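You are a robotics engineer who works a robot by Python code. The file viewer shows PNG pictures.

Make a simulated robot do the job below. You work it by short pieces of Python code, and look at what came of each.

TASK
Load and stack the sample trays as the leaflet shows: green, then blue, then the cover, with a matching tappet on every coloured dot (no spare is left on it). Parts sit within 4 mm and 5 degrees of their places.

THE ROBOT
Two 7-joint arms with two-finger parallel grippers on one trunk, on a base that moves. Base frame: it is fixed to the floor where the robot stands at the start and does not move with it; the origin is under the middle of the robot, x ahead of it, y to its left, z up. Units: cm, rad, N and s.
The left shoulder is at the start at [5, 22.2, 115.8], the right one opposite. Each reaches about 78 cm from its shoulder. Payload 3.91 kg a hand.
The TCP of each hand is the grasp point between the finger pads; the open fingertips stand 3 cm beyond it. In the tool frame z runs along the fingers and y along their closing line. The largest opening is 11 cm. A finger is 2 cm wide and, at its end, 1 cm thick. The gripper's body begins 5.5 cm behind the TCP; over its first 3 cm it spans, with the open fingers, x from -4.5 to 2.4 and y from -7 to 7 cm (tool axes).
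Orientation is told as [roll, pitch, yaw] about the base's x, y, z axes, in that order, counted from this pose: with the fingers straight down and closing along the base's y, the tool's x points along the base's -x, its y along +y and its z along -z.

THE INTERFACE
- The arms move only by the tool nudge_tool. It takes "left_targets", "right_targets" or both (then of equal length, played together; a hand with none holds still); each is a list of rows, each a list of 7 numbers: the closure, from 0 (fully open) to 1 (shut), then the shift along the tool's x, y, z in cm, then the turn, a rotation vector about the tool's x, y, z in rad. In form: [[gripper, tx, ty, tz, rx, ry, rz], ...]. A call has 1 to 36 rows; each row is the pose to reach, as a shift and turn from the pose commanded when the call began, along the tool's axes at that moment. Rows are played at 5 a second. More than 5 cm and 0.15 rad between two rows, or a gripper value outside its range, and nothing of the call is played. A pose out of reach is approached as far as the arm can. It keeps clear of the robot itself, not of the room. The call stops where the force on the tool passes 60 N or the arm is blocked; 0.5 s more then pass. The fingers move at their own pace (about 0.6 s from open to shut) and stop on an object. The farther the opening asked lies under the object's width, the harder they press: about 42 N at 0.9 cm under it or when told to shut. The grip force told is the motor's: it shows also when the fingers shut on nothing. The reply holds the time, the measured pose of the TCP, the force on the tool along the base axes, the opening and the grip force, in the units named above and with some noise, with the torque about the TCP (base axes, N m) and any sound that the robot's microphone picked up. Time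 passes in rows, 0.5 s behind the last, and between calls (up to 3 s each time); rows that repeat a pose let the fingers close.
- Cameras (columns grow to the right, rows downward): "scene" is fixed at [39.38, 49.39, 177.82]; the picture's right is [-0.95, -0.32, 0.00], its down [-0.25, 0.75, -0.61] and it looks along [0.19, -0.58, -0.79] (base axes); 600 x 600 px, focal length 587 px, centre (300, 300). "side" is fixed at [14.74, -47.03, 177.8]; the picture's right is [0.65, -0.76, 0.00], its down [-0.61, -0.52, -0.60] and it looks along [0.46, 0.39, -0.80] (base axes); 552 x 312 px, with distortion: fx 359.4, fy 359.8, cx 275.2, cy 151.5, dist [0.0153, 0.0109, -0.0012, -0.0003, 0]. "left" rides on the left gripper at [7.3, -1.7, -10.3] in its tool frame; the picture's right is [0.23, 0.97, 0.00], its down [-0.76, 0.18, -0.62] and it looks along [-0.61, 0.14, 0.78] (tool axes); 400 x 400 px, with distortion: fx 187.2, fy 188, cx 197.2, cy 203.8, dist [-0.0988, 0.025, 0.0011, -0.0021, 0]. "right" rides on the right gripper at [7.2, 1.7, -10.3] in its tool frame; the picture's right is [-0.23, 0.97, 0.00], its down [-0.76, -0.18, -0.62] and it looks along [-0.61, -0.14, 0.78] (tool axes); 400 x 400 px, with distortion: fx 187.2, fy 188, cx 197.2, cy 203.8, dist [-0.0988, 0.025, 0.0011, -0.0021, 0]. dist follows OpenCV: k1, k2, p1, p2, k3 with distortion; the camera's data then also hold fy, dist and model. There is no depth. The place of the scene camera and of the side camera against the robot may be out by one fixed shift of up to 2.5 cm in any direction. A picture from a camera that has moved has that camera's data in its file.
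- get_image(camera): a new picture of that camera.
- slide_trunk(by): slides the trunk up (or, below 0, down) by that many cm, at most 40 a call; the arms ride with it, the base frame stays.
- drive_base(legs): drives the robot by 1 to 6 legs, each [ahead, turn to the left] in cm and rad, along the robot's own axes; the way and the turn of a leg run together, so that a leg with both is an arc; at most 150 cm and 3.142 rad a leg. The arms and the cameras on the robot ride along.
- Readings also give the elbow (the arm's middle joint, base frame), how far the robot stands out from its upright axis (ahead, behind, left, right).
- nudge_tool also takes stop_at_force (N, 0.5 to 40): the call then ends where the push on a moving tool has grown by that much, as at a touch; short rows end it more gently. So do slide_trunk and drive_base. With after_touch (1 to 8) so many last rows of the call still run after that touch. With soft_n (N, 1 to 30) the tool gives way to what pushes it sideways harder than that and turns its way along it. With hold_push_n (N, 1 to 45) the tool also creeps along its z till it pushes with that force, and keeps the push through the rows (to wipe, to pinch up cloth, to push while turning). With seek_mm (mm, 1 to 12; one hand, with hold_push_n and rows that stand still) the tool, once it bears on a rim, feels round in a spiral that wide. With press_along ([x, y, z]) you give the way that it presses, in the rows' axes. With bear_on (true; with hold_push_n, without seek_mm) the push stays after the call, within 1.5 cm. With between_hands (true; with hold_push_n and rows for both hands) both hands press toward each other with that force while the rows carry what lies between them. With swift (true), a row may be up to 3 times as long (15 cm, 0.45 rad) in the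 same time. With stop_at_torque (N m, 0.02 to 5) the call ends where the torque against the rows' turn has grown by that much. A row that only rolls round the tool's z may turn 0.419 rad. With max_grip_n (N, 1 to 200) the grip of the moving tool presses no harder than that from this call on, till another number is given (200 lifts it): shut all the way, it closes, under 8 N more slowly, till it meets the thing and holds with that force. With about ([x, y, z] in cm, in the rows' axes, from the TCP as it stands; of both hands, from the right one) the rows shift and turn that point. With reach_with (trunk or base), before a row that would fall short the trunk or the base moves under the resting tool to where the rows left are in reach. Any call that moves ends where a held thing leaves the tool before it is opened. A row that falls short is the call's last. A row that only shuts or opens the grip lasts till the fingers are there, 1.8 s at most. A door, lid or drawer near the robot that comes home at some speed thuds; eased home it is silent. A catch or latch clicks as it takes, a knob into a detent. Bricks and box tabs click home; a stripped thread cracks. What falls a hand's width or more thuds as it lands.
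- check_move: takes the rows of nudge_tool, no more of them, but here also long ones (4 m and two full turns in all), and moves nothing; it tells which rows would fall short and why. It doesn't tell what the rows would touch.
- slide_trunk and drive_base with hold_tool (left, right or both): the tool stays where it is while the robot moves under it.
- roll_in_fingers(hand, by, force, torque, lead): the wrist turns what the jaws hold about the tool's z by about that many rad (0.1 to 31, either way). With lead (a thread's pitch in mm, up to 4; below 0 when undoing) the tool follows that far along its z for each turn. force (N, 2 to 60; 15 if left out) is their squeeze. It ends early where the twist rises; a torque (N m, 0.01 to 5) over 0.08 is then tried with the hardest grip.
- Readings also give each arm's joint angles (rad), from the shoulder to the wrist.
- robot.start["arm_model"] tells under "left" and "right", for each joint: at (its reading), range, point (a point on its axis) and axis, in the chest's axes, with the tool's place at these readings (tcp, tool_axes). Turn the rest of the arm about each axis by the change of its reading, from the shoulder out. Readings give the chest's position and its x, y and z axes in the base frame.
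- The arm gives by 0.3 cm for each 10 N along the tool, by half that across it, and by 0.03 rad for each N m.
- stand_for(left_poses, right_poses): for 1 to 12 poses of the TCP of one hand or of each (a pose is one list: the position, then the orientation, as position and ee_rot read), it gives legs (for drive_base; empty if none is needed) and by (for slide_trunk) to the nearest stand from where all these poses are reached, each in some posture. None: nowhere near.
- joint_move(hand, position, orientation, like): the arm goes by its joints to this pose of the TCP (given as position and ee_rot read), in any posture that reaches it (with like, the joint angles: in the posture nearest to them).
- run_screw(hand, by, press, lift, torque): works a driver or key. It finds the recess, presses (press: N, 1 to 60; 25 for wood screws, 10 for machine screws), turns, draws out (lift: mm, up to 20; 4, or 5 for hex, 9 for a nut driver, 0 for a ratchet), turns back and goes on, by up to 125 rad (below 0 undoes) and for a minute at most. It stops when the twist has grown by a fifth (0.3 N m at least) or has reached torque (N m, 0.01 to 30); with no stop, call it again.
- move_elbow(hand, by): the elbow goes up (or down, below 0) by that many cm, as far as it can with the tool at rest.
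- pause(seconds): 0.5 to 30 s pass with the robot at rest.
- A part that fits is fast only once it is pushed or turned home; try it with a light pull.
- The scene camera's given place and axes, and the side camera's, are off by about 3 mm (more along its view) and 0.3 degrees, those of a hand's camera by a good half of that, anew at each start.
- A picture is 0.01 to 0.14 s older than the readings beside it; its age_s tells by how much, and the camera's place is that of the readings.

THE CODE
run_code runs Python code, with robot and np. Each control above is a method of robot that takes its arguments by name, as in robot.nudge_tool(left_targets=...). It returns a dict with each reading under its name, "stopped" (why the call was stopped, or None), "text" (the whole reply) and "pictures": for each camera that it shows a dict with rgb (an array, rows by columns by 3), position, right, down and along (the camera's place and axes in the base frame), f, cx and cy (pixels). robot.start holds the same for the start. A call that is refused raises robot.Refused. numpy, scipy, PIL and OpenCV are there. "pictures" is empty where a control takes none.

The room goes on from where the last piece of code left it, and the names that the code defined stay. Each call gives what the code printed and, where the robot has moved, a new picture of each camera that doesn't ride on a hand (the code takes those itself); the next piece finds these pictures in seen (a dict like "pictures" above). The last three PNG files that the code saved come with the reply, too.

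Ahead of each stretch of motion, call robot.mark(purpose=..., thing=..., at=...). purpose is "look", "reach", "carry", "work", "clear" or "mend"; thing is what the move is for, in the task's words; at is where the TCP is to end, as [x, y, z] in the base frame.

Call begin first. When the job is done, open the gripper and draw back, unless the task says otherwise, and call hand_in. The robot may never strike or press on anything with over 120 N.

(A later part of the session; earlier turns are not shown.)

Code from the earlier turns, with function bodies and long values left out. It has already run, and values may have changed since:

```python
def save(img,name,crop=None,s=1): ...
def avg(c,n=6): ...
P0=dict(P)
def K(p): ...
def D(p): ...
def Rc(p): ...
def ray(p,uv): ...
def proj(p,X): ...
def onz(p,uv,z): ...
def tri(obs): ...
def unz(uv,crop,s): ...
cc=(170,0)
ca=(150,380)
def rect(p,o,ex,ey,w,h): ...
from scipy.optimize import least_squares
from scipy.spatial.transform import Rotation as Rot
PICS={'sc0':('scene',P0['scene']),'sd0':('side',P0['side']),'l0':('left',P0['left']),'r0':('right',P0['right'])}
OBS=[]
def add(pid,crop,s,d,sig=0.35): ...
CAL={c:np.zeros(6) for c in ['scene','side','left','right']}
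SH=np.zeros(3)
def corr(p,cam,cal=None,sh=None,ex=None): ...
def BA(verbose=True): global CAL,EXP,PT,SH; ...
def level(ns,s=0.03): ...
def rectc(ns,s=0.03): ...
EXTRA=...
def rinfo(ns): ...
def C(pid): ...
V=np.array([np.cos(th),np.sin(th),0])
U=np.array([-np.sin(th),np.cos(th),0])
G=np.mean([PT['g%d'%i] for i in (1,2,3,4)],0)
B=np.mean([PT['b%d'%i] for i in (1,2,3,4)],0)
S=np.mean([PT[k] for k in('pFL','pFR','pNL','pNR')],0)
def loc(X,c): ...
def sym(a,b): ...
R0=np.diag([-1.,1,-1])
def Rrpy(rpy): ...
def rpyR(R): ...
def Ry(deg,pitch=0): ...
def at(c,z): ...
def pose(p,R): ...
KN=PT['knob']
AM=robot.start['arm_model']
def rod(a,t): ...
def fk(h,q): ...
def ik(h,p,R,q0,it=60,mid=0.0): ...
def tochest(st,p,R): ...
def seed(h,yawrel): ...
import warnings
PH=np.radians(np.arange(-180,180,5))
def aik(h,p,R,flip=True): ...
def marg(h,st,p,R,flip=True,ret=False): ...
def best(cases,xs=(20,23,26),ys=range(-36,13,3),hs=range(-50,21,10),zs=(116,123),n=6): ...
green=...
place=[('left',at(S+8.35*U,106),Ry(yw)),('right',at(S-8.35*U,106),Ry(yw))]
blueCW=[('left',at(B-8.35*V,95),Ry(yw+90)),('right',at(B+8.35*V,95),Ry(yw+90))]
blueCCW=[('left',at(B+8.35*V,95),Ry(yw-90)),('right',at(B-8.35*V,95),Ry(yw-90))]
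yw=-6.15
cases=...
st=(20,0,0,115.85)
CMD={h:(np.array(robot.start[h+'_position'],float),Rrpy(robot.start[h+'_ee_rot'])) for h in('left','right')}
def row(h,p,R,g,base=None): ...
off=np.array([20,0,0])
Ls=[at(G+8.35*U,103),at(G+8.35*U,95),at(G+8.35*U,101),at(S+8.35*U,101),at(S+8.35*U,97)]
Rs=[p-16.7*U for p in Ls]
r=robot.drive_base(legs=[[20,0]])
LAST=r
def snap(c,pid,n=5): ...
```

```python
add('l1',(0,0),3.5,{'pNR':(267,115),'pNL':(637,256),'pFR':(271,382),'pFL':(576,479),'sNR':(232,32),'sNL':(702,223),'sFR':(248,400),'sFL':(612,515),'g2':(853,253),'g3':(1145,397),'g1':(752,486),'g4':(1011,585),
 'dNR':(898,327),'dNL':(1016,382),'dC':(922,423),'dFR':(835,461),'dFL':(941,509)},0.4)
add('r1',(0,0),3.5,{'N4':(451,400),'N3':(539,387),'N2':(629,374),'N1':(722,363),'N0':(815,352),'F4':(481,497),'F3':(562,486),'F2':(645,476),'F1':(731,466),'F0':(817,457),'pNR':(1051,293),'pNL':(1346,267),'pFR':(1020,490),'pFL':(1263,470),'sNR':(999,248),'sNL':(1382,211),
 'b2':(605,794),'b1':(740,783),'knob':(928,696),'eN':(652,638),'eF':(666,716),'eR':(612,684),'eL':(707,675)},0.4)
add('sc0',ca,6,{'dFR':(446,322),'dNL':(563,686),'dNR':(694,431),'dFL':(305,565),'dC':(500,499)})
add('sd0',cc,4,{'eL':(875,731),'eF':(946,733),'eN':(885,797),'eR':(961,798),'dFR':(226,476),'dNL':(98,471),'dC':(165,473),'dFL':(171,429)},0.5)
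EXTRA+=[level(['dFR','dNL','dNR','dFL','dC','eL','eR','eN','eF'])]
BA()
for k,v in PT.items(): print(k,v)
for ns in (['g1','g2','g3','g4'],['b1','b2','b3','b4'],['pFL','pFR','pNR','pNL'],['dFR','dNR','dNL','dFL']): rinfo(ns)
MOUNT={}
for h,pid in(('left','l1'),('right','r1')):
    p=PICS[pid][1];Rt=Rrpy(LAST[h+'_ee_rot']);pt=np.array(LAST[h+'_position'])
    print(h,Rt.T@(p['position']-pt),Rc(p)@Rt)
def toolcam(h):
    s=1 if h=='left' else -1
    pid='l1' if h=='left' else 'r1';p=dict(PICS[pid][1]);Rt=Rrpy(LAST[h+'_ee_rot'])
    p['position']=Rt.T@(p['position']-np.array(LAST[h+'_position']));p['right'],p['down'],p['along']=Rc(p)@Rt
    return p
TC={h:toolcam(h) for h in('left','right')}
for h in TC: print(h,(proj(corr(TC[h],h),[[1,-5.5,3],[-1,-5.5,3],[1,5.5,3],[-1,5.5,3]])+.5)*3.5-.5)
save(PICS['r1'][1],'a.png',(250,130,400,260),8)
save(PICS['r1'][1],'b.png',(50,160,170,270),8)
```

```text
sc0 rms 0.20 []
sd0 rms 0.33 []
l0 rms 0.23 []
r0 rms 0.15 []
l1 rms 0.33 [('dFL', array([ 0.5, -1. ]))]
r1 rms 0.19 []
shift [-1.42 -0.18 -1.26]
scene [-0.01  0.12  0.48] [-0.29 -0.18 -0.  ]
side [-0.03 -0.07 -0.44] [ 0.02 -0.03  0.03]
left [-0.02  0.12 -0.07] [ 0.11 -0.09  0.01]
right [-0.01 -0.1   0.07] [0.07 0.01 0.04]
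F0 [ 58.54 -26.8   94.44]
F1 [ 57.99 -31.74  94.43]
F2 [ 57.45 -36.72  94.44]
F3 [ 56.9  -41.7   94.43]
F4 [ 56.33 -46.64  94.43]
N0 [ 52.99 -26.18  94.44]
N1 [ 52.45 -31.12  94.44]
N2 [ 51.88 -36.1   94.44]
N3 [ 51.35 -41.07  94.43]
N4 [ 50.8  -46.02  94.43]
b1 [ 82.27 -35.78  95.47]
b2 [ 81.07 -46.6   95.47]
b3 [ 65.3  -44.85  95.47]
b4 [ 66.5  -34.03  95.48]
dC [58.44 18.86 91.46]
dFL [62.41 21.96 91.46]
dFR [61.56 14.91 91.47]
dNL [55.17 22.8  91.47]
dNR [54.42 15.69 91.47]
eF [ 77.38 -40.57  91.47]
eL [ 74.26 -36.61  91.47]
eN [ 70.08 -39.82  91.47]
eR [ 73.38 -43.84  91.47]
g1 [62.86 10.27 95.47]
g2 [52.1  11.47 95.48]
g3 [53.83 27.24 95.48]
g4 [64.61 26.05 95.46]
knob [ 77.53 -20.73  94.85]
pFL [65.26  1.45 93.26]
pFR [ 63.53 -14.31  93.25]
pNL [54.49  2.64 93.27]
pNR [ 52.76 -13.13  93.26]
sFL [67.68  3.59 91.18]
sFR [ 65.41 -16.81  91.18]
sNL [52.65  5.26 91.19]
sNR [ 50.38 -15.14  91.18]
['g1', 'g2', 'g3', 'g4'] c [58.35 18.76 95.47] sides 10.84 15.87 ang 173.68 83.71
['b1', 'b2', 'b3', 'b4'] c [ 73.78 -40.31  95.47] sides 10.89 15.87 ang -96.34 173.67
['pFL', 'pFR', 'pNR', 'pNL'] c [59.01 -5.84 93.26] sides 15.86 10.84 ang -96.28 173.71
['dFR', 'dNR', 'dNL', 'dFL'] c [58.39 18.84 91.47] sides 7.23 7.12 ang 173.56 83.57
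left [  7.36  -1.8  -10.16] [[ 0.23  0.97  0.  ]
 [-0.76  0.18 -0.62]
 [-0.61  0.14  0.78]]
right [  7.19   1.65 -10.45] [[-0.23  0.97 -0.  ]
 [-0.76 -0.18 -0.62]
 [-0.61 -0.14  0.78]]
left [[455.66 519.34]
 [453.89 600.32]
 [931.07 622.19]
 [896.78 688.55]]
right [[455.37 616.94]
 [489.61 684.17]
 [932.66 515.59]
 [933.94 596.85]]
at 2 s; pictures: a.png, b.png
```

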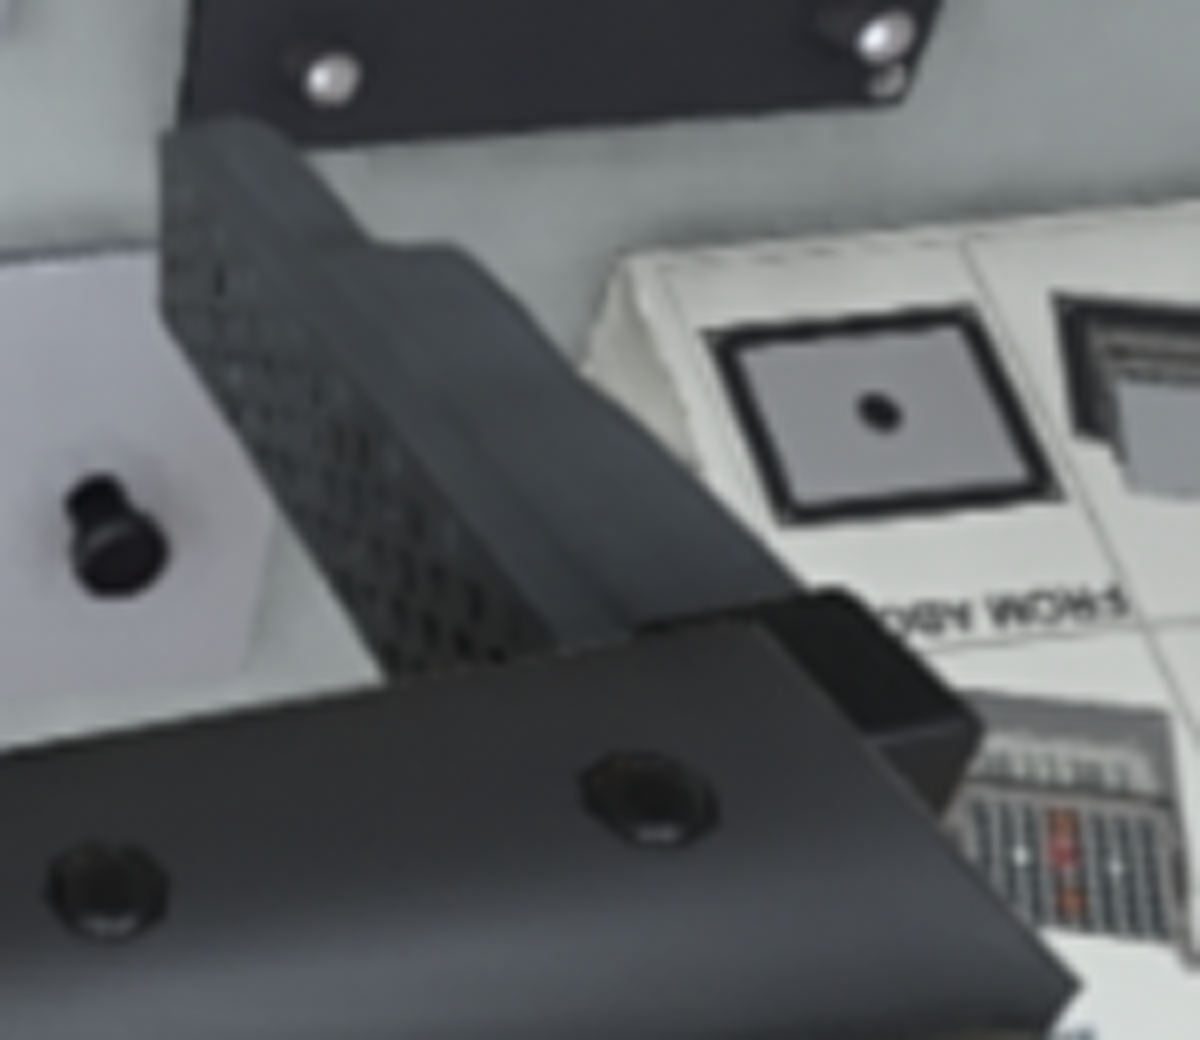

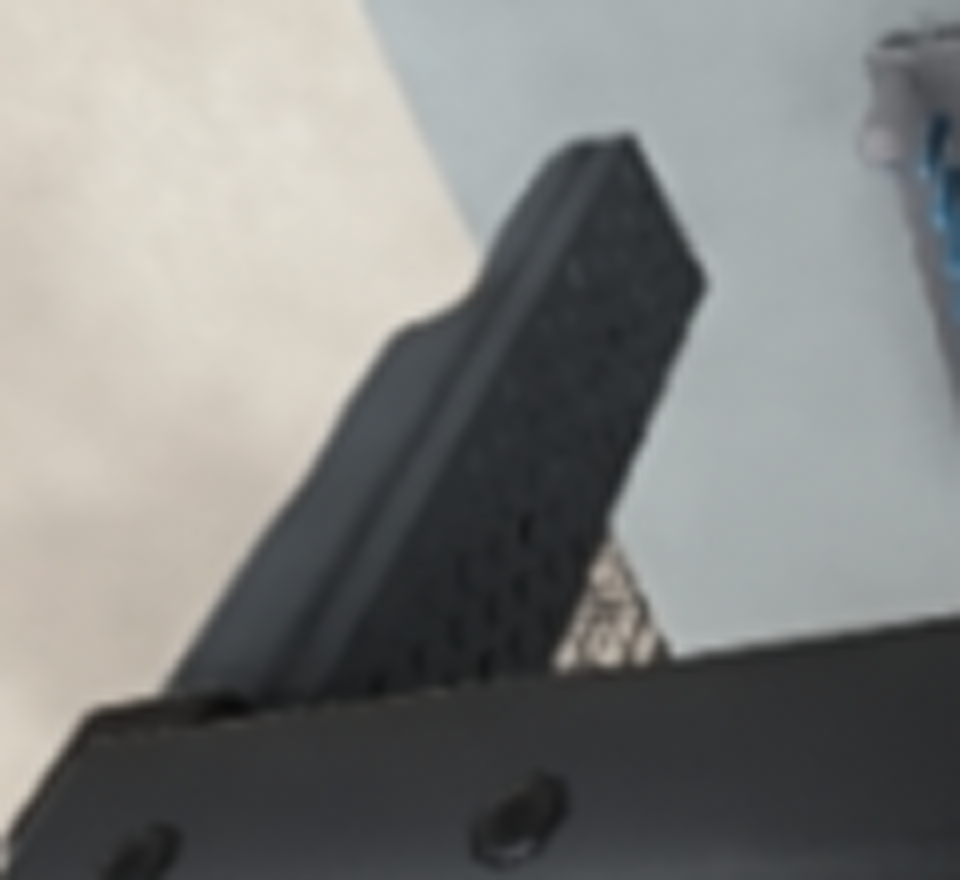

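```python
NOM={'left':np.array([7.3,-1.7,-10.3]),'right':np.array([7.2,1.7,-10.3])}
rs=[robot.get_image(camera='right') for i in range(6)]
print(rs[0].keys())
print(np.array([r['pictures']['right']['position'] for r in rs]))
if 'right_position' in rs[0]: print(np.array([r['right_position']+r['right_force'] for r in rs]))
for h in TC: TC[h]['position']=NOM[h]
def onx(p,uv,x):
    d=ray(p,uv);t=(x-p['position'][0])/d[:,0];return p['position']+d*t[:,None]
tc=corr(TC['right'],'right')
print(onx(tc,[unz(q,(250,130),8) for q in[(163,131),(240,116),(290,145),(370,240),(450,246),(578,378),(690,460),(805,595),(560,645)]],1))
print(onx(tc,[unz(q,(50,160),8) for q in[(632,133),(565,150),(505,215),(470,295),(400,328),(310,470),(165,690),(310,700)]],1))
print(onx(tc,[unz((161,305),(250,130),8),unz((708,285),(50,160),8)],-1))
for h in TC: print(h,(proj(corr(TC[h],h),[[1,-5.5,3],[-1,-5.5,3],[1,5.5,3],[-1,5.5,3]])+.5)*3.5-.5)
```

```text
dict_keys(['stopped', 'text', 'taken', 'pictures'])
[[ 45.72 -31.22 132.77]
 [ 45.72 -31.22 132.77]
 [ 45.72 -31.22 132.77]
 [ 45.72 -31.22 132.77]
 [ 45.72 -31.22 132.77]
 [ 45.72 -31.22 132.77]]
[[ 1.    5.86  3.22]
 [ 1.    6.59  3.22]
 [ 1.    6.76  2.43]
 [ 1.    6.68  0.53]
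 [ 1.    7.18  0.22]
 [ 1.    7.15 -1.77]
 [ 1.    7.31 -2.81]
 [ 1.    7.21 -4.12]
 [ 1.    5.81 -4.16]]
[[ 1.   -5.57  3.17]
 [ 1.   -6.33  3.13]
 [ 1.   -6.59  2.  ]
 [ 1.   -6.4   0.62]
 [ 1.   -6.99  0.3 ]
 [ 1.   -6.97 -1.58]
 [ 1.   -7.02 -3.81]
 [ 1.   -5.66 -4.11]]
[[-1.    5.9   3.45]
 [-1.   -5.61  3.2 ]]
left [[452.71 513.1 ]
 [451.13 594.16]
 [926.58 616.01]
 [892.73 682.57]]
right [[451.84 620.96]
 [486.54 688.33]
 [932.38 519.16]
 [933.66 600.75]]
at 2 s; pictures: none, as the robot has not moved
```

```python
save(PICS['l1'][1],'a.png',(70,130,150,200),12)
save(PICS['l1'][1],'b.png',(240,160,320,230),12)
print(np.array(PICS['l1'][1]['position']),Rc(PICS['l1'][1]).round(4).tolist())
print(robot.start['left_position'],P0['left']['position'],P0['right']['position'])
```

```text
[ 52.48   4.65 127.59] [[-0.2294, 0.9733, -0.0002], [0.7609, 0.1795, 0.6235], [0.6069, 0.1429, -0.7818]]
[39.76, 6.37, 117.4] [ 32.54   4.68 127.68] [ 25.76 -31.18 132.73]
at 2 s; pictures: a.png, b.png
```

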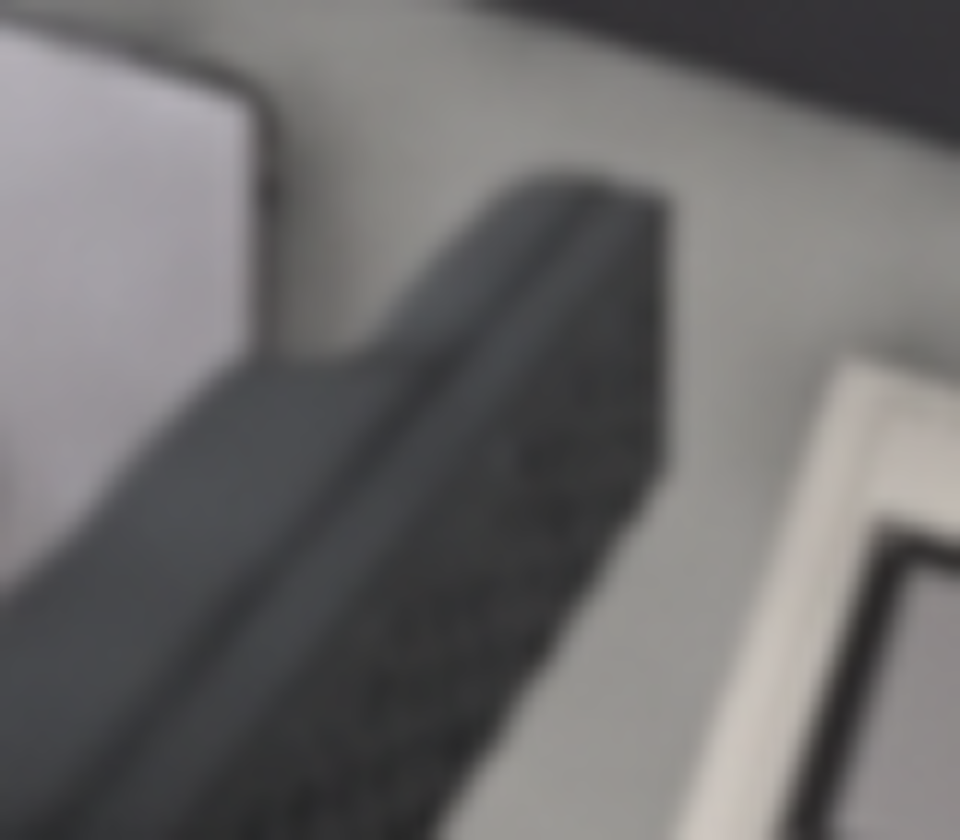

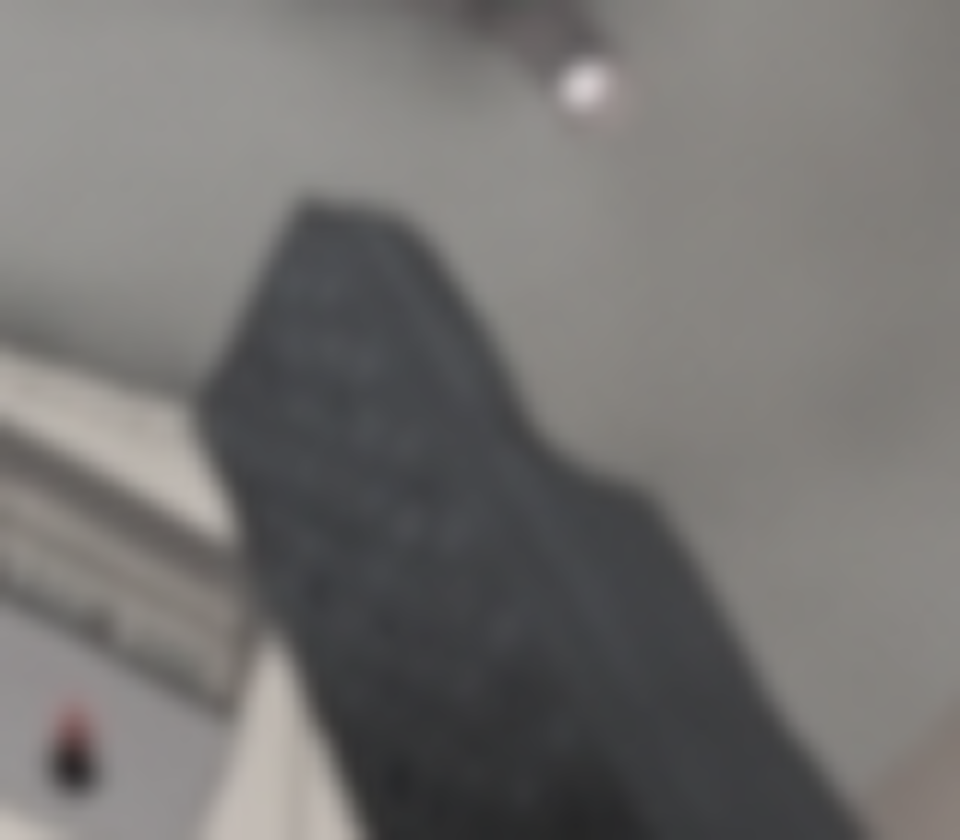

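```python
for h,s in(('left',1),('right',-1)):
    a=np.arcsin(0.2275);b=np.arccos(0.7816)
    rt=np.array([s*np.sin(a),np.cos(a),0]);al=np.array([-np.sin(b)*np.cos(a),s*np.sin(b)*np.sin(a),np.cos(b)])
    TC[h].update(position=np.array([7.25,-1.69*s,-10.3]),right=rt,along=al,down=np.cross(al,rt))
def tcp_of(h,p):
    R=Rc(p).T@Rc(TC[h]);return p['position']-R@TC[h]['position'],R
def tcp(h): return tcp_of(h,robot.get_image(camera=h)['pictures'][h])
for h in TC: p,R=tcp(h);print(h,p,rpyR(R)*1000)
FING=[('left',(1,-1),11.0,unz((670,192),(70,130),12)),('left',(-1,-1),11.0,unz((667,475),(70,130),12)),('left',(1,1),11.0,unz((300,195),(240,160),12)),('left',(-1,1),11.0,unz((190,410),(240,160),12)),
('right',(1,1),11.0,unz((161,129),(250,130),8)),('right',(-1,1),11.0,unz((160,307),(250,130),8)),('right',(1,-1),11.0,unz((633,131),(50,160),8)),('right',(-1,-1),11.0,unz((710,285),(50,160),8))]
FG=np.array([1,0,3.])
def BA(verbose=True):
    global CAL,SH,PT,EXP,FG
    names=sorted({o[1] for o in OBS}); hp=[k for k,v in PICS.items() if v[0] in('left','right') and any(o[0]==k for o in OBS)]
    X0=[]
    for n in names:
        if n in PT: X0.append(PT[n]);continue
        ob=[(corr(PICS[o[0]][1],PICS[o[0]][0]),o[2]) for o in OBS if o[1]==n]
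        X0.append(tri(ob)[0] if len(ob)>1 else onz(ob[0][0],ob[0][1],93)[0])
    cams=['scene','side','left','right']
    by={k:[o for o in OBS if o[0]==k] for k in PICS}
    def un(x):
        cal={c:x[6*i:6*i+6] for i,c in enumerate(cams)}; sh=x[24:27];fg=x[27:30]
        ex={k:x[30+6*i:36+6*i] for i,k in enumerate(hp)}
        pt=dict(zip(names,x[30+6*len(hp):].reshape(-1,3))); return cal,sh,ex,pt,fg
    def res(x,pr=False):
        cal,sh,ex,pt,fg=un(x); r=[]
        for k,ob in by.items():
            if not ob: continue
            q=corr(PICS[k][1],PICS[k][0],cal,sh,ex.get(k))
            e=proj(q,[pt[o[1]] for o in ob])-np.array([o[2] for o in ob])
            if pr: print(k,'rms %.2f'%np.sqrt((e**2).mean()),[(o[1],ee.round(1)) for o,ee in zip(ob,e) if np.abs(ee).max()>2*o[3]])
            r.append((e/np.array([o[3] for o in ob])[:,None]).ravel())
        for h in('left','right'):
            F=[f for f in FING if f[0]==h]
            e=proj(corr(TC[h],h,cal),[[f[1][0]*fg[0],f[1][1]*(f[2]/2+fg[1]),fg[2]] for f in F])-np.array([f[3] for f in F])
            if pr: print('fing',h,e.round(1).tolist())
            r.append(e.ravel()/0.5)
        r.append((fg-[1,0,3])/[.05,.15,.15])
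        for c in cams:
            s=1 if c in('scene','side') else .55
            r.append(cal[c]/(s*np.array([.3,.3,.45,.005,.005,.005])))
        r.append(sh/1.5)
        for k in hp: r.append(ex[k]/np.array([.015,.015,.015,.0007,.0007,.0007]))
        for f in EXTRA: r.append(np.ravel(f(pt)))
        r.append((np.array([pt[n] for n in names])-np.array(X0)).ravel()/30)
        return np.concatenate(r)
    x0=np.r_[np.concatenate([CAL[c] for c in cams]),SH,FG,np.zeros(6*len(hp)),np.ravel(X0)]
    s=least_squares(res,x0,x_scale='jac',loss='soft_l1',f_scale=2,max_nfev=25)
    CAL,SH,EXP,PT,FG=un(s.x)
    if verbose:
        res(s.x,True); print('shift',SH,'finger',FG)
        for c in cams: print(c,CAL[c][:3],np.degrees(CAL[c][3:]))
BA()
for ns in (['g1','g2','g3','g4'],['b1','b2','b3','b4'],['pFL','pFR','pNR','pNL'],['dFR','dNR','dNL','dFL']): rinfo(ns)
print(PT['N0'],PT['F4'])
ST=(20.0,0.05,0,115.82)
q0=np.array(LAST['right_joint angles'])
for tgt in ([57.4,8,108],[56,-8,112]):
    m,q1,E=marg('right',ST,np.array(tgt),Ry(-6.2),ret=True);print(tgt,m,q1,E)
    for t in np.linspace(0,1,7):
        p,R,ps,_=fk('right',q0+(q1-q0)*t);print('  ',p+[20,0,115.8],R[:,2],ps[3]+[20,0,115.8])
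```

```text
left [ 59.72   6.35 117.29] [-0.31  0.32  1.99]
right [ 52.96 -32.89 122.46] [1.09 1.19 0.74]
sc0 rms 0.20 []
sd0 rms 0.33 []
l0 rms 0.23 []
r0 rms 0.18 []
l1 rms 0.34 [('dFL', array([ 0.5, -1.1]))]
r1 rms 0.21 []
fing left [[0.1, -0.0], [0.2, -0.9], [0.2, -0.1], [-0.1, 0.5]]
fing right [[-0.1, 0.3], [0.1, 1.0], [-0.2, -0.1], [-0.1, -0.4]]
shift [-1.35 -0.09 -1.18] finger [0.98 0.17 3.04]
scene [-0.02  0.23  0.44] [-0.34 -0.21  0.05]
side [ 0.02 -0.07 -0.63] [ 0.09 -0.03  0.04]
left [ 0.07  0.04 -0.11] [ 0.27 -0.06  0.07]
right [-0.11  0.05  0.1 ] [-0.04 -0.05  0.06]
['g1', 'g2', 'g3', 'g4'] c [58.37 18.83 95.42] sides 10.86 15.90 ang 173.71 83.74
['b1', 'b2', 'b3', 'b4'] c [ 73.88 -40.38  95.42] sides 10.91 15.89 ang -96.30 173.71
['pFL', 'pFR', 'pNR', 'pNL'] c [59.05 -5.81 93.22] sides 15.89 10.86 ang -96.26 173.72
['dFR', 'dNR', 'dNL', 'dFL'] c [58.41 18.9  91.41] sides 7.24 7.14 ang 173.60 83.60
[ 53.04 -26.22  94.41] [ 56.39 -46.72  94.4 ]
[57.4, 8, 108] 0.4128153143155691 [ 1.93  0.01 -1.6   1.5  -1.22  1.58 -1.55] [ 33. -21.  10.]
   [ 52.96 -32.87 122.43] [-0.  0. -1.] [ 27.91 -45.36 134.41]
   [ 52.94 -39.78 118.03] [ 0.11  0.34 -0.93] [ 24.63 -50.74 124.55]
   [ 56.58 -37.86 111.51] [ 0.11  0.61 -0.78] [ 28.32 -51.84 114.44]
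   [ 61.79 -27.48 108.38] [-0.04  0.75 -0.66] [ 37.31 -48.49 108.82]
   [ 63.6  -12.81 109.22] [-0.23  0.67 -0.7 ] [ 47.23 -41.28 110.11]
   [ 60.64   0.38 109.95] [-0.26  0.39 -0.88] [ 53.34 -31.45 117.21]
   [ 57.39   7.83 107.95] [ 0.01 -0.01 -1.  ] [ 52.91 -20.52 126.22]
[56, -8, 112] 0.6048610193100914 [ 2.36  0.48 -1.96  1.9  -0.91  1.4  -1.81] [ 25. -34.  19.]
   [ 52.96 -32.87 122.43] [-0.  0. -1.] [ 27.91 -45.36 134.41]
   [ 51.61 -38.26 119.06] [ 0.11  0.3  -0.95] [ 23.32 -50.03 126.48]
   [ 53.66 -36.07 114.6 ] [ 0.13  0.57 -0.81] [ 25.44 -51.96 118.14]
   [ 56.9  -27.62 113.  ] [ 0.01  0.7  -0.71] [ 32.76 -50.97 113.97]
   [ 57.62 -16.97 113.65] [-0.14  0.64 -0.75] [ 41.16 -47.29 116.35]
   [ 56.03  -9.21 113.27] [-0.17  0.39 -0.91] [ 46.08 -41.5  124.4 ]
   [ 56.07  -8.03 111.94] [ 0. -0. -1.] [ 44.74 -34.33 134.61]
at 2 s; pictures: none, as the robot has not moved
```

```python
import inspect
from scipy.spatial.transform import Slerp
YW=-6.27; th=np.radians(YW); V=np.array([np.cos(th),np.sin(th),0]); U=np.array([-np.sin(th),np.cos(th),0])
G=np.array([58.38,18.85,0]);S=np.array([59.05,-5.81,0])
CMD={'left':(np.array([59.82,6.42,117.38]),Rrpy([0,0,.002])),'right':(np.array([52.96,-32.86,122.41]),Rrpy([0,0,0]))}
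GR={'left':0.,'right':0.}
def gw(w): return float(np.clip(1-w/11.0,0,1))
def path(h,wps,v=4.0,w=0.13,blend=3.0,n=None,ease=True):
    """wps: list of (p,R,g); corner-rounded path, sampled with eased speed"""
    pts=[(CMD[h][0],CMD[h][1],GR[h])]+[(np.array(p,float),R,g) for p,R,g in wps]
    seg=[max(np.linalg.norm(b[0]-a[0])/v,np.linalg.norm(Rot.from_matrix(a[1].T@b[1]).as_rotvec())/w,1e-3) for a,b in zip(pts,pts[1:])]
    T=np.r_[0,np.cumsum(seg)];sl=Slerp(T,Rot.from_matrix([q[1] for q in pts]));Pp=np.array([q[0] for q in pts])
    def pos(t):
        p=np.array([np.interp(t,T,Pp[:,i]) for i in range(3)])
        for k in range(1,len(pts)-1):
            d=min(blend/v,seg[k-1]/2,seg[k]/2)
            if d>0 and abs(t-T[k])<d:
                a=Pp[k]+(Pp[k-1]-Pp[k])*d/seg[k-1];b=Pp[k]+(Pp[k+1]-Pp[k])*d/seg[k];s=(t-T[k]+d)/(2*d)
                p=(1-s)**2*a+2*s*(1-s)*Pp[k]+s*s*b
        return p
    if n is None: n=int(np.ceil(T[-1]))+(2 if ease else 0)
    sp=np.ones(n)
    if ease and n>=4: sp[0]=.4;sp[1]=.8;sp[-1]=.25;sp[-2]=.65
    elif ease and n==3: sp[0]=.7;sp[-1]=.5
    ts=np.minimum(np.cumsum(sp)/sp.sum()*T[-1],T[-1])
    return [(pos(t),sl(t).as_matrix(),float(np.interp(t,T,[q[2] for q in pts]))) for t in ts]
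def rows_of(h,tr): return [row(h,*x) for x in tr]
def brief(r,hs):
    for h in hs:
        print(' ',h,'p',r[h+'_position'],'cmd',CMD[h][0],'rpy',r[h+'_ee_rot'],'F',r[h+'_force'],'T',r[h+'_ft_torque'],'op',r[h+'_opening'],r[h+'_finger_force'],'q',np.round(r[h+'_joint angles'],2))
    ex=[l for l in r['text'].split('\n') if not l.startswith(('left_','right_','trunk travel','robot x','stands out','chest '))]
    print(' ',ex,'stopped:',r['stopped'])
def play(left=None,right=None,check=True,**kw):
    global LAST
    tr={h:t for h,t in(('left',left),('right',right)) if t is not None}
    a={h+'_targets':rows_of(h,t) for h,t in tr.items()}
    if check:
        c=robot.check_move(**a)['text']
        if 'short' in c: print('CHECK:',c);raise RuntimeError('not in reach')
    r=robot.nudge_tool(**a,**kw);LAST=r
    for h,t in tr.items():
        GR[h]=t[-1][2]
        if r['stopped'] or any(k in kw for k in('hold_push_n','soft_n')): CMD[h]=(np.array(r[h+'_position'],float),Rrpy(r[h+'_ee_rot']))
        else: CMD[h]=(t[-1][0],t[-1][1])
    brief(r,tr);return r
RT=Ry(YW)
pl=at(G+8.35*U,105)
t=path('left',[(pl,RT,gw(1.3))])
print(robot.check_move(left_targets=rows_of('left',t))['text'])
robot.mark(purpose='reach',thing='green tray',at=pl.tolist())
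play(left=t)
pr=at(G-8.35*U,105)
m,q1,E=marg('right',ST,pr,RT,ret=True);print(m,q1)
robot.mark(purpose='reach',thing='green tray',at=pr.tolist())
r=robot.joint_move(hand='right',position=pr.tolist(),orientation=rpyR(RT).tolist(),like=q1.tolist());LAST=r
CMD['right']=(pr,RT);brief(r,['left','right'])
def snap(c,pid,n=4):
    p=avg(c,n)
    if c in('left','right'):
        pc,R=tcp_of(c,p);p['raw']=p['position'].copy()
        p['position']=p['position']+0.5*(np.array(LAST[c+'_position'])-pc)
        p['tcp']=pc+0.5*(np.array(LAST[c+'_position'])-pc);p['Rt']=R
    PICS[pid]=(c,p);return p
save(snap('left','l2'),'l.png',(0,0,400,260),3.5)
save(snap('right','r2'),'r.png',(0,0,400,260),3.5)
for k in('l2','r2'): print(PICS[k][1]['tcp'],tcp_of(PICS[k][0],dict(PICS[k][1],position=PICS[k][1]['raw']))[0])
```

```text
every row is in reach
  left p [59.25, 27.02, 105.02] cmd [ 59.29  27.15 105.  ] rpy [-0.002, -0.001, -0.11] F [-0.4, 0.4, -0.4] T [-0.01, -0.01, 0.0] op 1.32 0.2 q [ 1.87  1.1  -1.64  1.98 -1.37  1.69 -2.37]
  ['time: 4.2', "left joints allow a turn about the tool's z of: [0.524, -5.411]"] stopped: None
0.3297743656077721 [ 1.83 -0.07 -1.59  1.43 -1.31  1.57 -1.53]
Traceback (most recent call last):
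  File "code16", line 56, in <module>
    r=robot.joint_move(hand='right',position=pr.tolist(),orientation=rpyR(RT).tolist(),like=q1.tolist());LAST=r
Refused: it found no way there; nothing moved
at 4 s; pictures: scene, side
```

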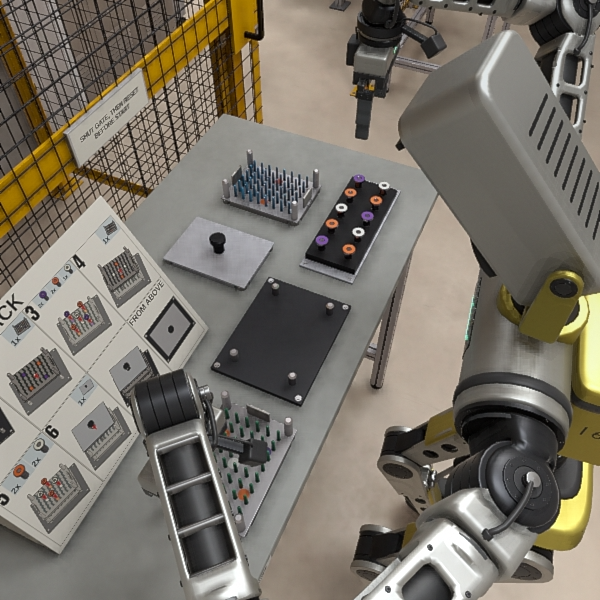

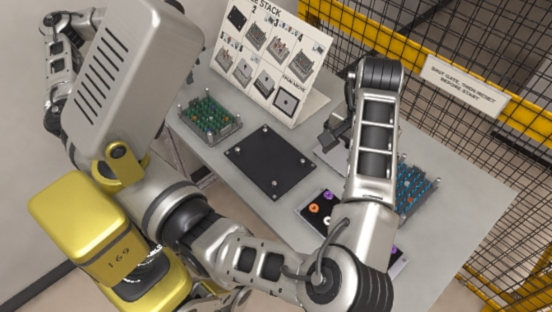

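```python
def snap(c,pid,n=4):
    p=avg(c,n)
    if c in('left','right'):
        pc,R=tcp_of(c,p);p['raw']=p['position'].copy()
        p['position']=p['position']+0.5*(np.array(LAST[c+'_position'])-pc)
        p['tcp']=pc+0.5*(np.array(LAST[c+'_position'])-pc);p['Rt']=R;p['tcpc']=pc
    PICS[pid]=(c,p);return p
save(snap('left','l2'),'l.png',(0,0,400,260),3.5)
for tg in ([57.0,2,109],[56.5,-6,112]):
    pr=np.array(tg,float)
    m,q1,E=marg('right',ST,pr,RT,ret=True);print(m,q1)
    robot.mark(purpose='reach',thing='green tray',at=at(G-8.35*U,95).tolist())
    try:
        r=robot.joint_move(hand='right',position=pr.tolist(),orientation=rpyR(RT).tolist(),like=q1.tolist());LAST=r
        CMD['right']=(pr,RT);brief(r,['left','right'])
        save(snap('right','r2'),'r.png',(0,0,400,260),3.5)
        break
    except robot.Refused as e: print(e)
```

```text
0.5842268709261063 [ 2.17  0.18 -1.83  1.69 -1.    1.39 -1.66]
it found no way there; nothing moved
0.5862395517672843 [ 2.31  0.43 -1.91  1.85 -0.92  1.42 -1.78]
it found no way there; nothing moved
at 4 s; pictures: scene, side, l.png
```

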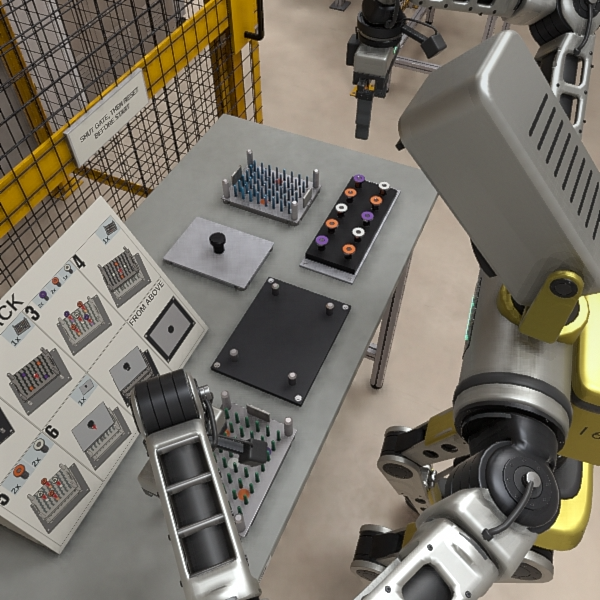

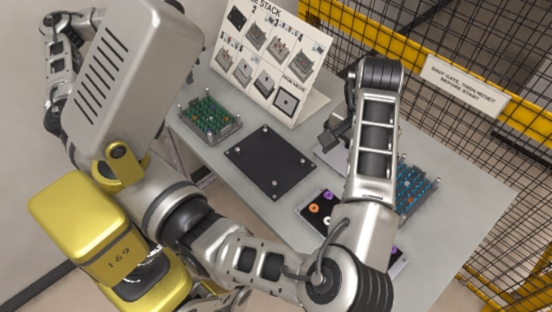

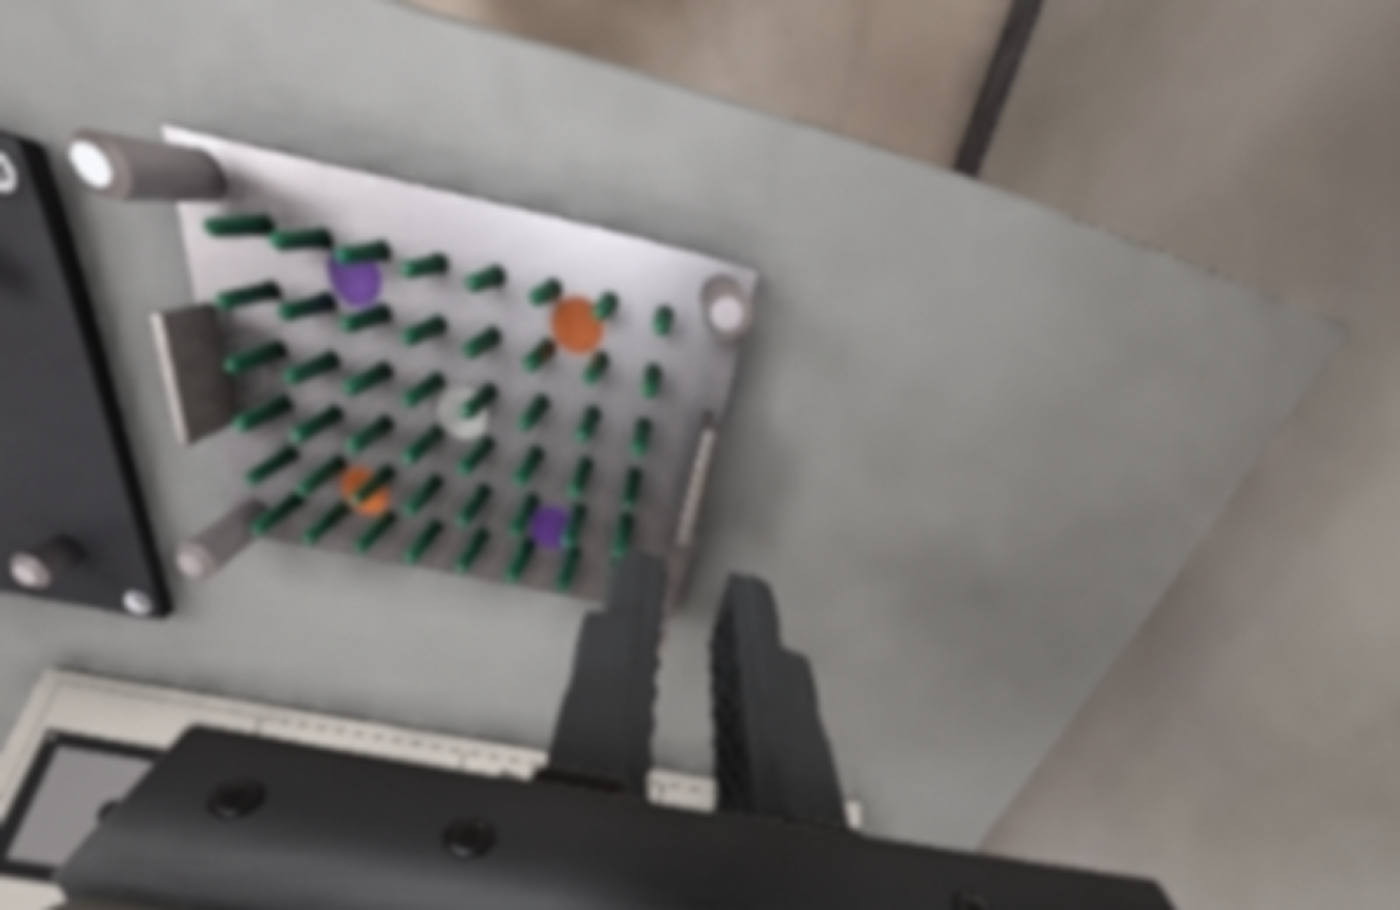

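```python
def chk(h,pts,R=None):
    return robot.check_move(**{h+'_targets':[row(h,np.array(p[:3],float),Ry(p[3]) if len(p)>3 else RT,.5) for p in pts]})['text']
goal=[57.4,10.5,103]
for name,pts in {'direct':[goal],'dot':[[63,-2.5,100]],'dotN':[[56,-2,100]],'low':[[55,-33,102],goal],'out':[[52,-46,102],[57,-25,103],goal],'out2':[[50,-55,104,-20],[60,-35,102],goal],'far':[[68,-30,104],goal],'far2':[[72,-22,102],[66,0,103],goal],'near':[[48,-40,100,-20],[57,-20,100],goal],'blue':[[65.5,-39.4,100,-96],[58,-14,105]]}.items():
    print(name,chk('right',pts))
```

```text
direct right hand would fall short: row 1 (row 1: joint 1, 2 at its end (1 is at the shoulder); short by 21.6 cm and 0.052 rad; another posture of the arm reaches the last pose; with reach_with the robot looks for a place from which the rows are in reach)
dot right hand would fall short: row 1 (row 1: joint 1, 2 at its end (1 is at the shoulder); short by 10.3 cm and 0.035 rad; another posture of the arm reaches the last pose; with reach_with the robot looks for a place from which the rows are in reach)
dotN right hand would fall short: row 1 (row 1: joint 1, 2 at its end (1 is at the shoulder); short by 8.5 cm and 0.035 rad; another posture of the arm reaches the last pose; with reach_with the robot looks for a place from which the rows are in reach)
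low right hand would fall short: row 2 (row 2: joint 1, 2 at its end (1 is at the shoulder); short by 19.8 cm and 0.0 rad; another posture of the arm reaches the last pose; with reach_with the robot looks for a place from which the rows are in reach)
out right hand would fall short: row 3 (row 3: joint 1, 2 at its end (1 is at the shoulder); short by 19.9 cm and 0.0 rad; another posture of the arm reaches the last pose; with reach_with the robot looks for a place from which the rows are in reach)
out2 every row is in reach
far right hand would fall short: row 2 (row 2: joint 1, 2 at its end (1 is at the shoulder); short by 23.2 cm and 0.0 rad; another posture of the arm reaches the last pose; with reach_with the robot looks for a place from which the rows are in reach)
far2 right hand would fall short: row 2, 3 (row 2: joint 1, 2 at its end (1 is at the shoulder); short by 19.4 cm and 0.0 rad; another posture of the arm reaches the last pose; with reach_with the robot looks for a place from which the rows are in reach)
near every row is in reach
blue every row is in reach
at 4 s; pictures: scene, side
```

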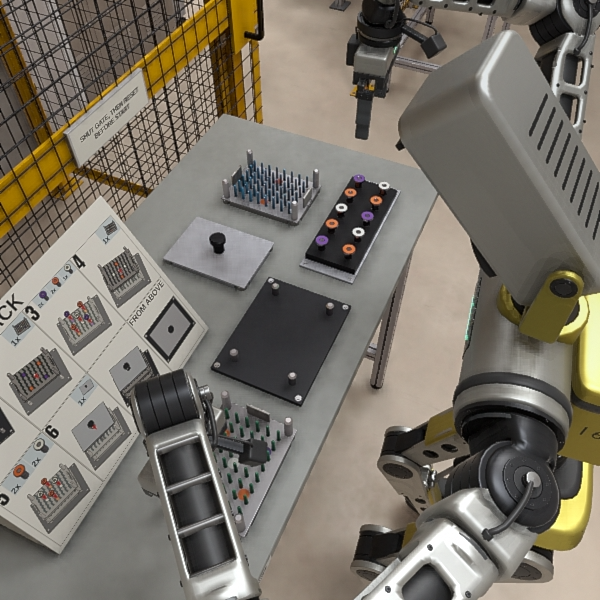

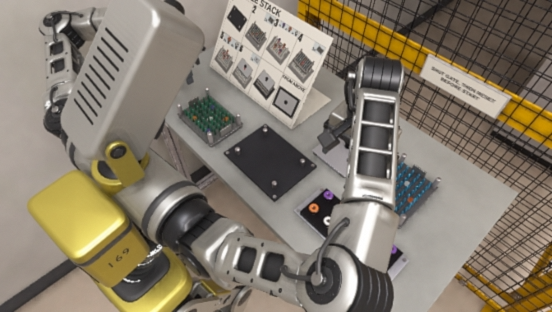

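```python
for x in (44,47,50):
    for z in (101,104,108):
        print(x,z,[(y,'short' not in chk('right',[[x,y,z,-15],[56,-15,102],goal])) for y in(-28,-32,-36,-40,-44)])
```

```text
44 101 [(-28, False), (-32, True), (-36, True), (-40, True), (-44, True)]
44 104 [(-28, False), (-32, True), (-36, True), (-40, True), (-44, True)]
44 108 [(-28, False), (-32, False), (-36, True), (-40, True), (-44, True)]
47 101 [(-28, False), (-32, False), (-36, True), (-40, True), (-44, True)]
47 104 [(-28, False), (-32, False), (-36, True), (-40, True), (-44, True)]
47 108 [(-28, False), (-32, False), (-36, True), (-40, True), (-44, True)]
50 101 [(-28, False), (-32, False), (-36, False), (-40, True), (-44, True)]
50 104 [(-28, False), (-32, False), (-36, False), (-40, True), (-44, True)]
50 108 [(-28, False), (-32, False), (-36, False), (-40, False), (-44, True)]
at 4 s; pictures: scene, side
```

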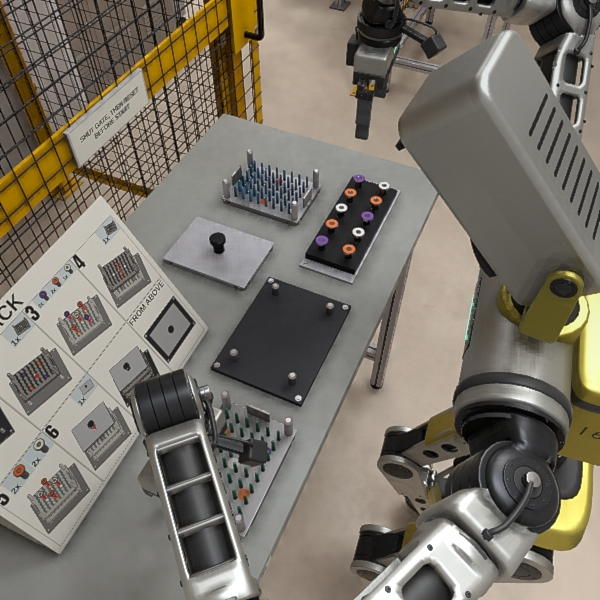

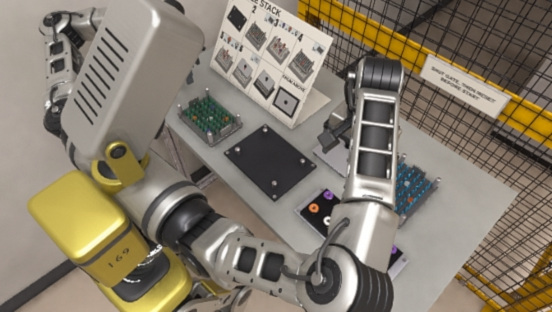

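```python
robot.mark(purpose='reach',thing='green tray',at=at(G-8.35*U,95).tolist())
play(right=path('right',[([46.5,-38,103],Ry(-15),gw(6))]))
save(snap('right','r2'),'a.png',(0,0,400,260),3.5)
pr=at(G-8.35*U,103)
print(chk('right',[[56,-15,103],pr]))
play(right=path('right',[([55.5,-15,103],Ry(-9),gw(3)),(pr,RT,gw(1.3))],blend=8))
save(snap('right','r3'),'b.png',(0,0,400,260),3.5)
```

```text
right p [46.39, -38.06, 103.05] cmd [ 46.5 -38.  103. ] rpy [0.004, 0.0, -0.262] F [-0.4, -0.9, -0.1] T [0.01, 0.0, 0.0] op 6.01 0.0 q [ 0.65  1.95 -0.56  2.31 -1.27  1.45 -2.38]
  ['time: 6.5', "right joints allow a turn about the tool's z of: [5.76, -0.524]"] stopped: None
every row is in reach
  right p [57.35, 10.55, 102.97] cmd [ 57.47  10.55 103.  ] rpy [-0.005, 0.0, -0.108] F [-0.1, -0.4, -0.7] T [0.02, 0.0, 0.01] op 1.29 0.1 q [ 1.65 -0.08 -1.45  1.44 -1.51  1.7  -1.5 ]
  ['time: 10.2', "right joints allow a turn about the tool's z of: [4.538, -1.396]"] stopped: None
at 10 s; pictures: scene, side, a.png, b.png
```

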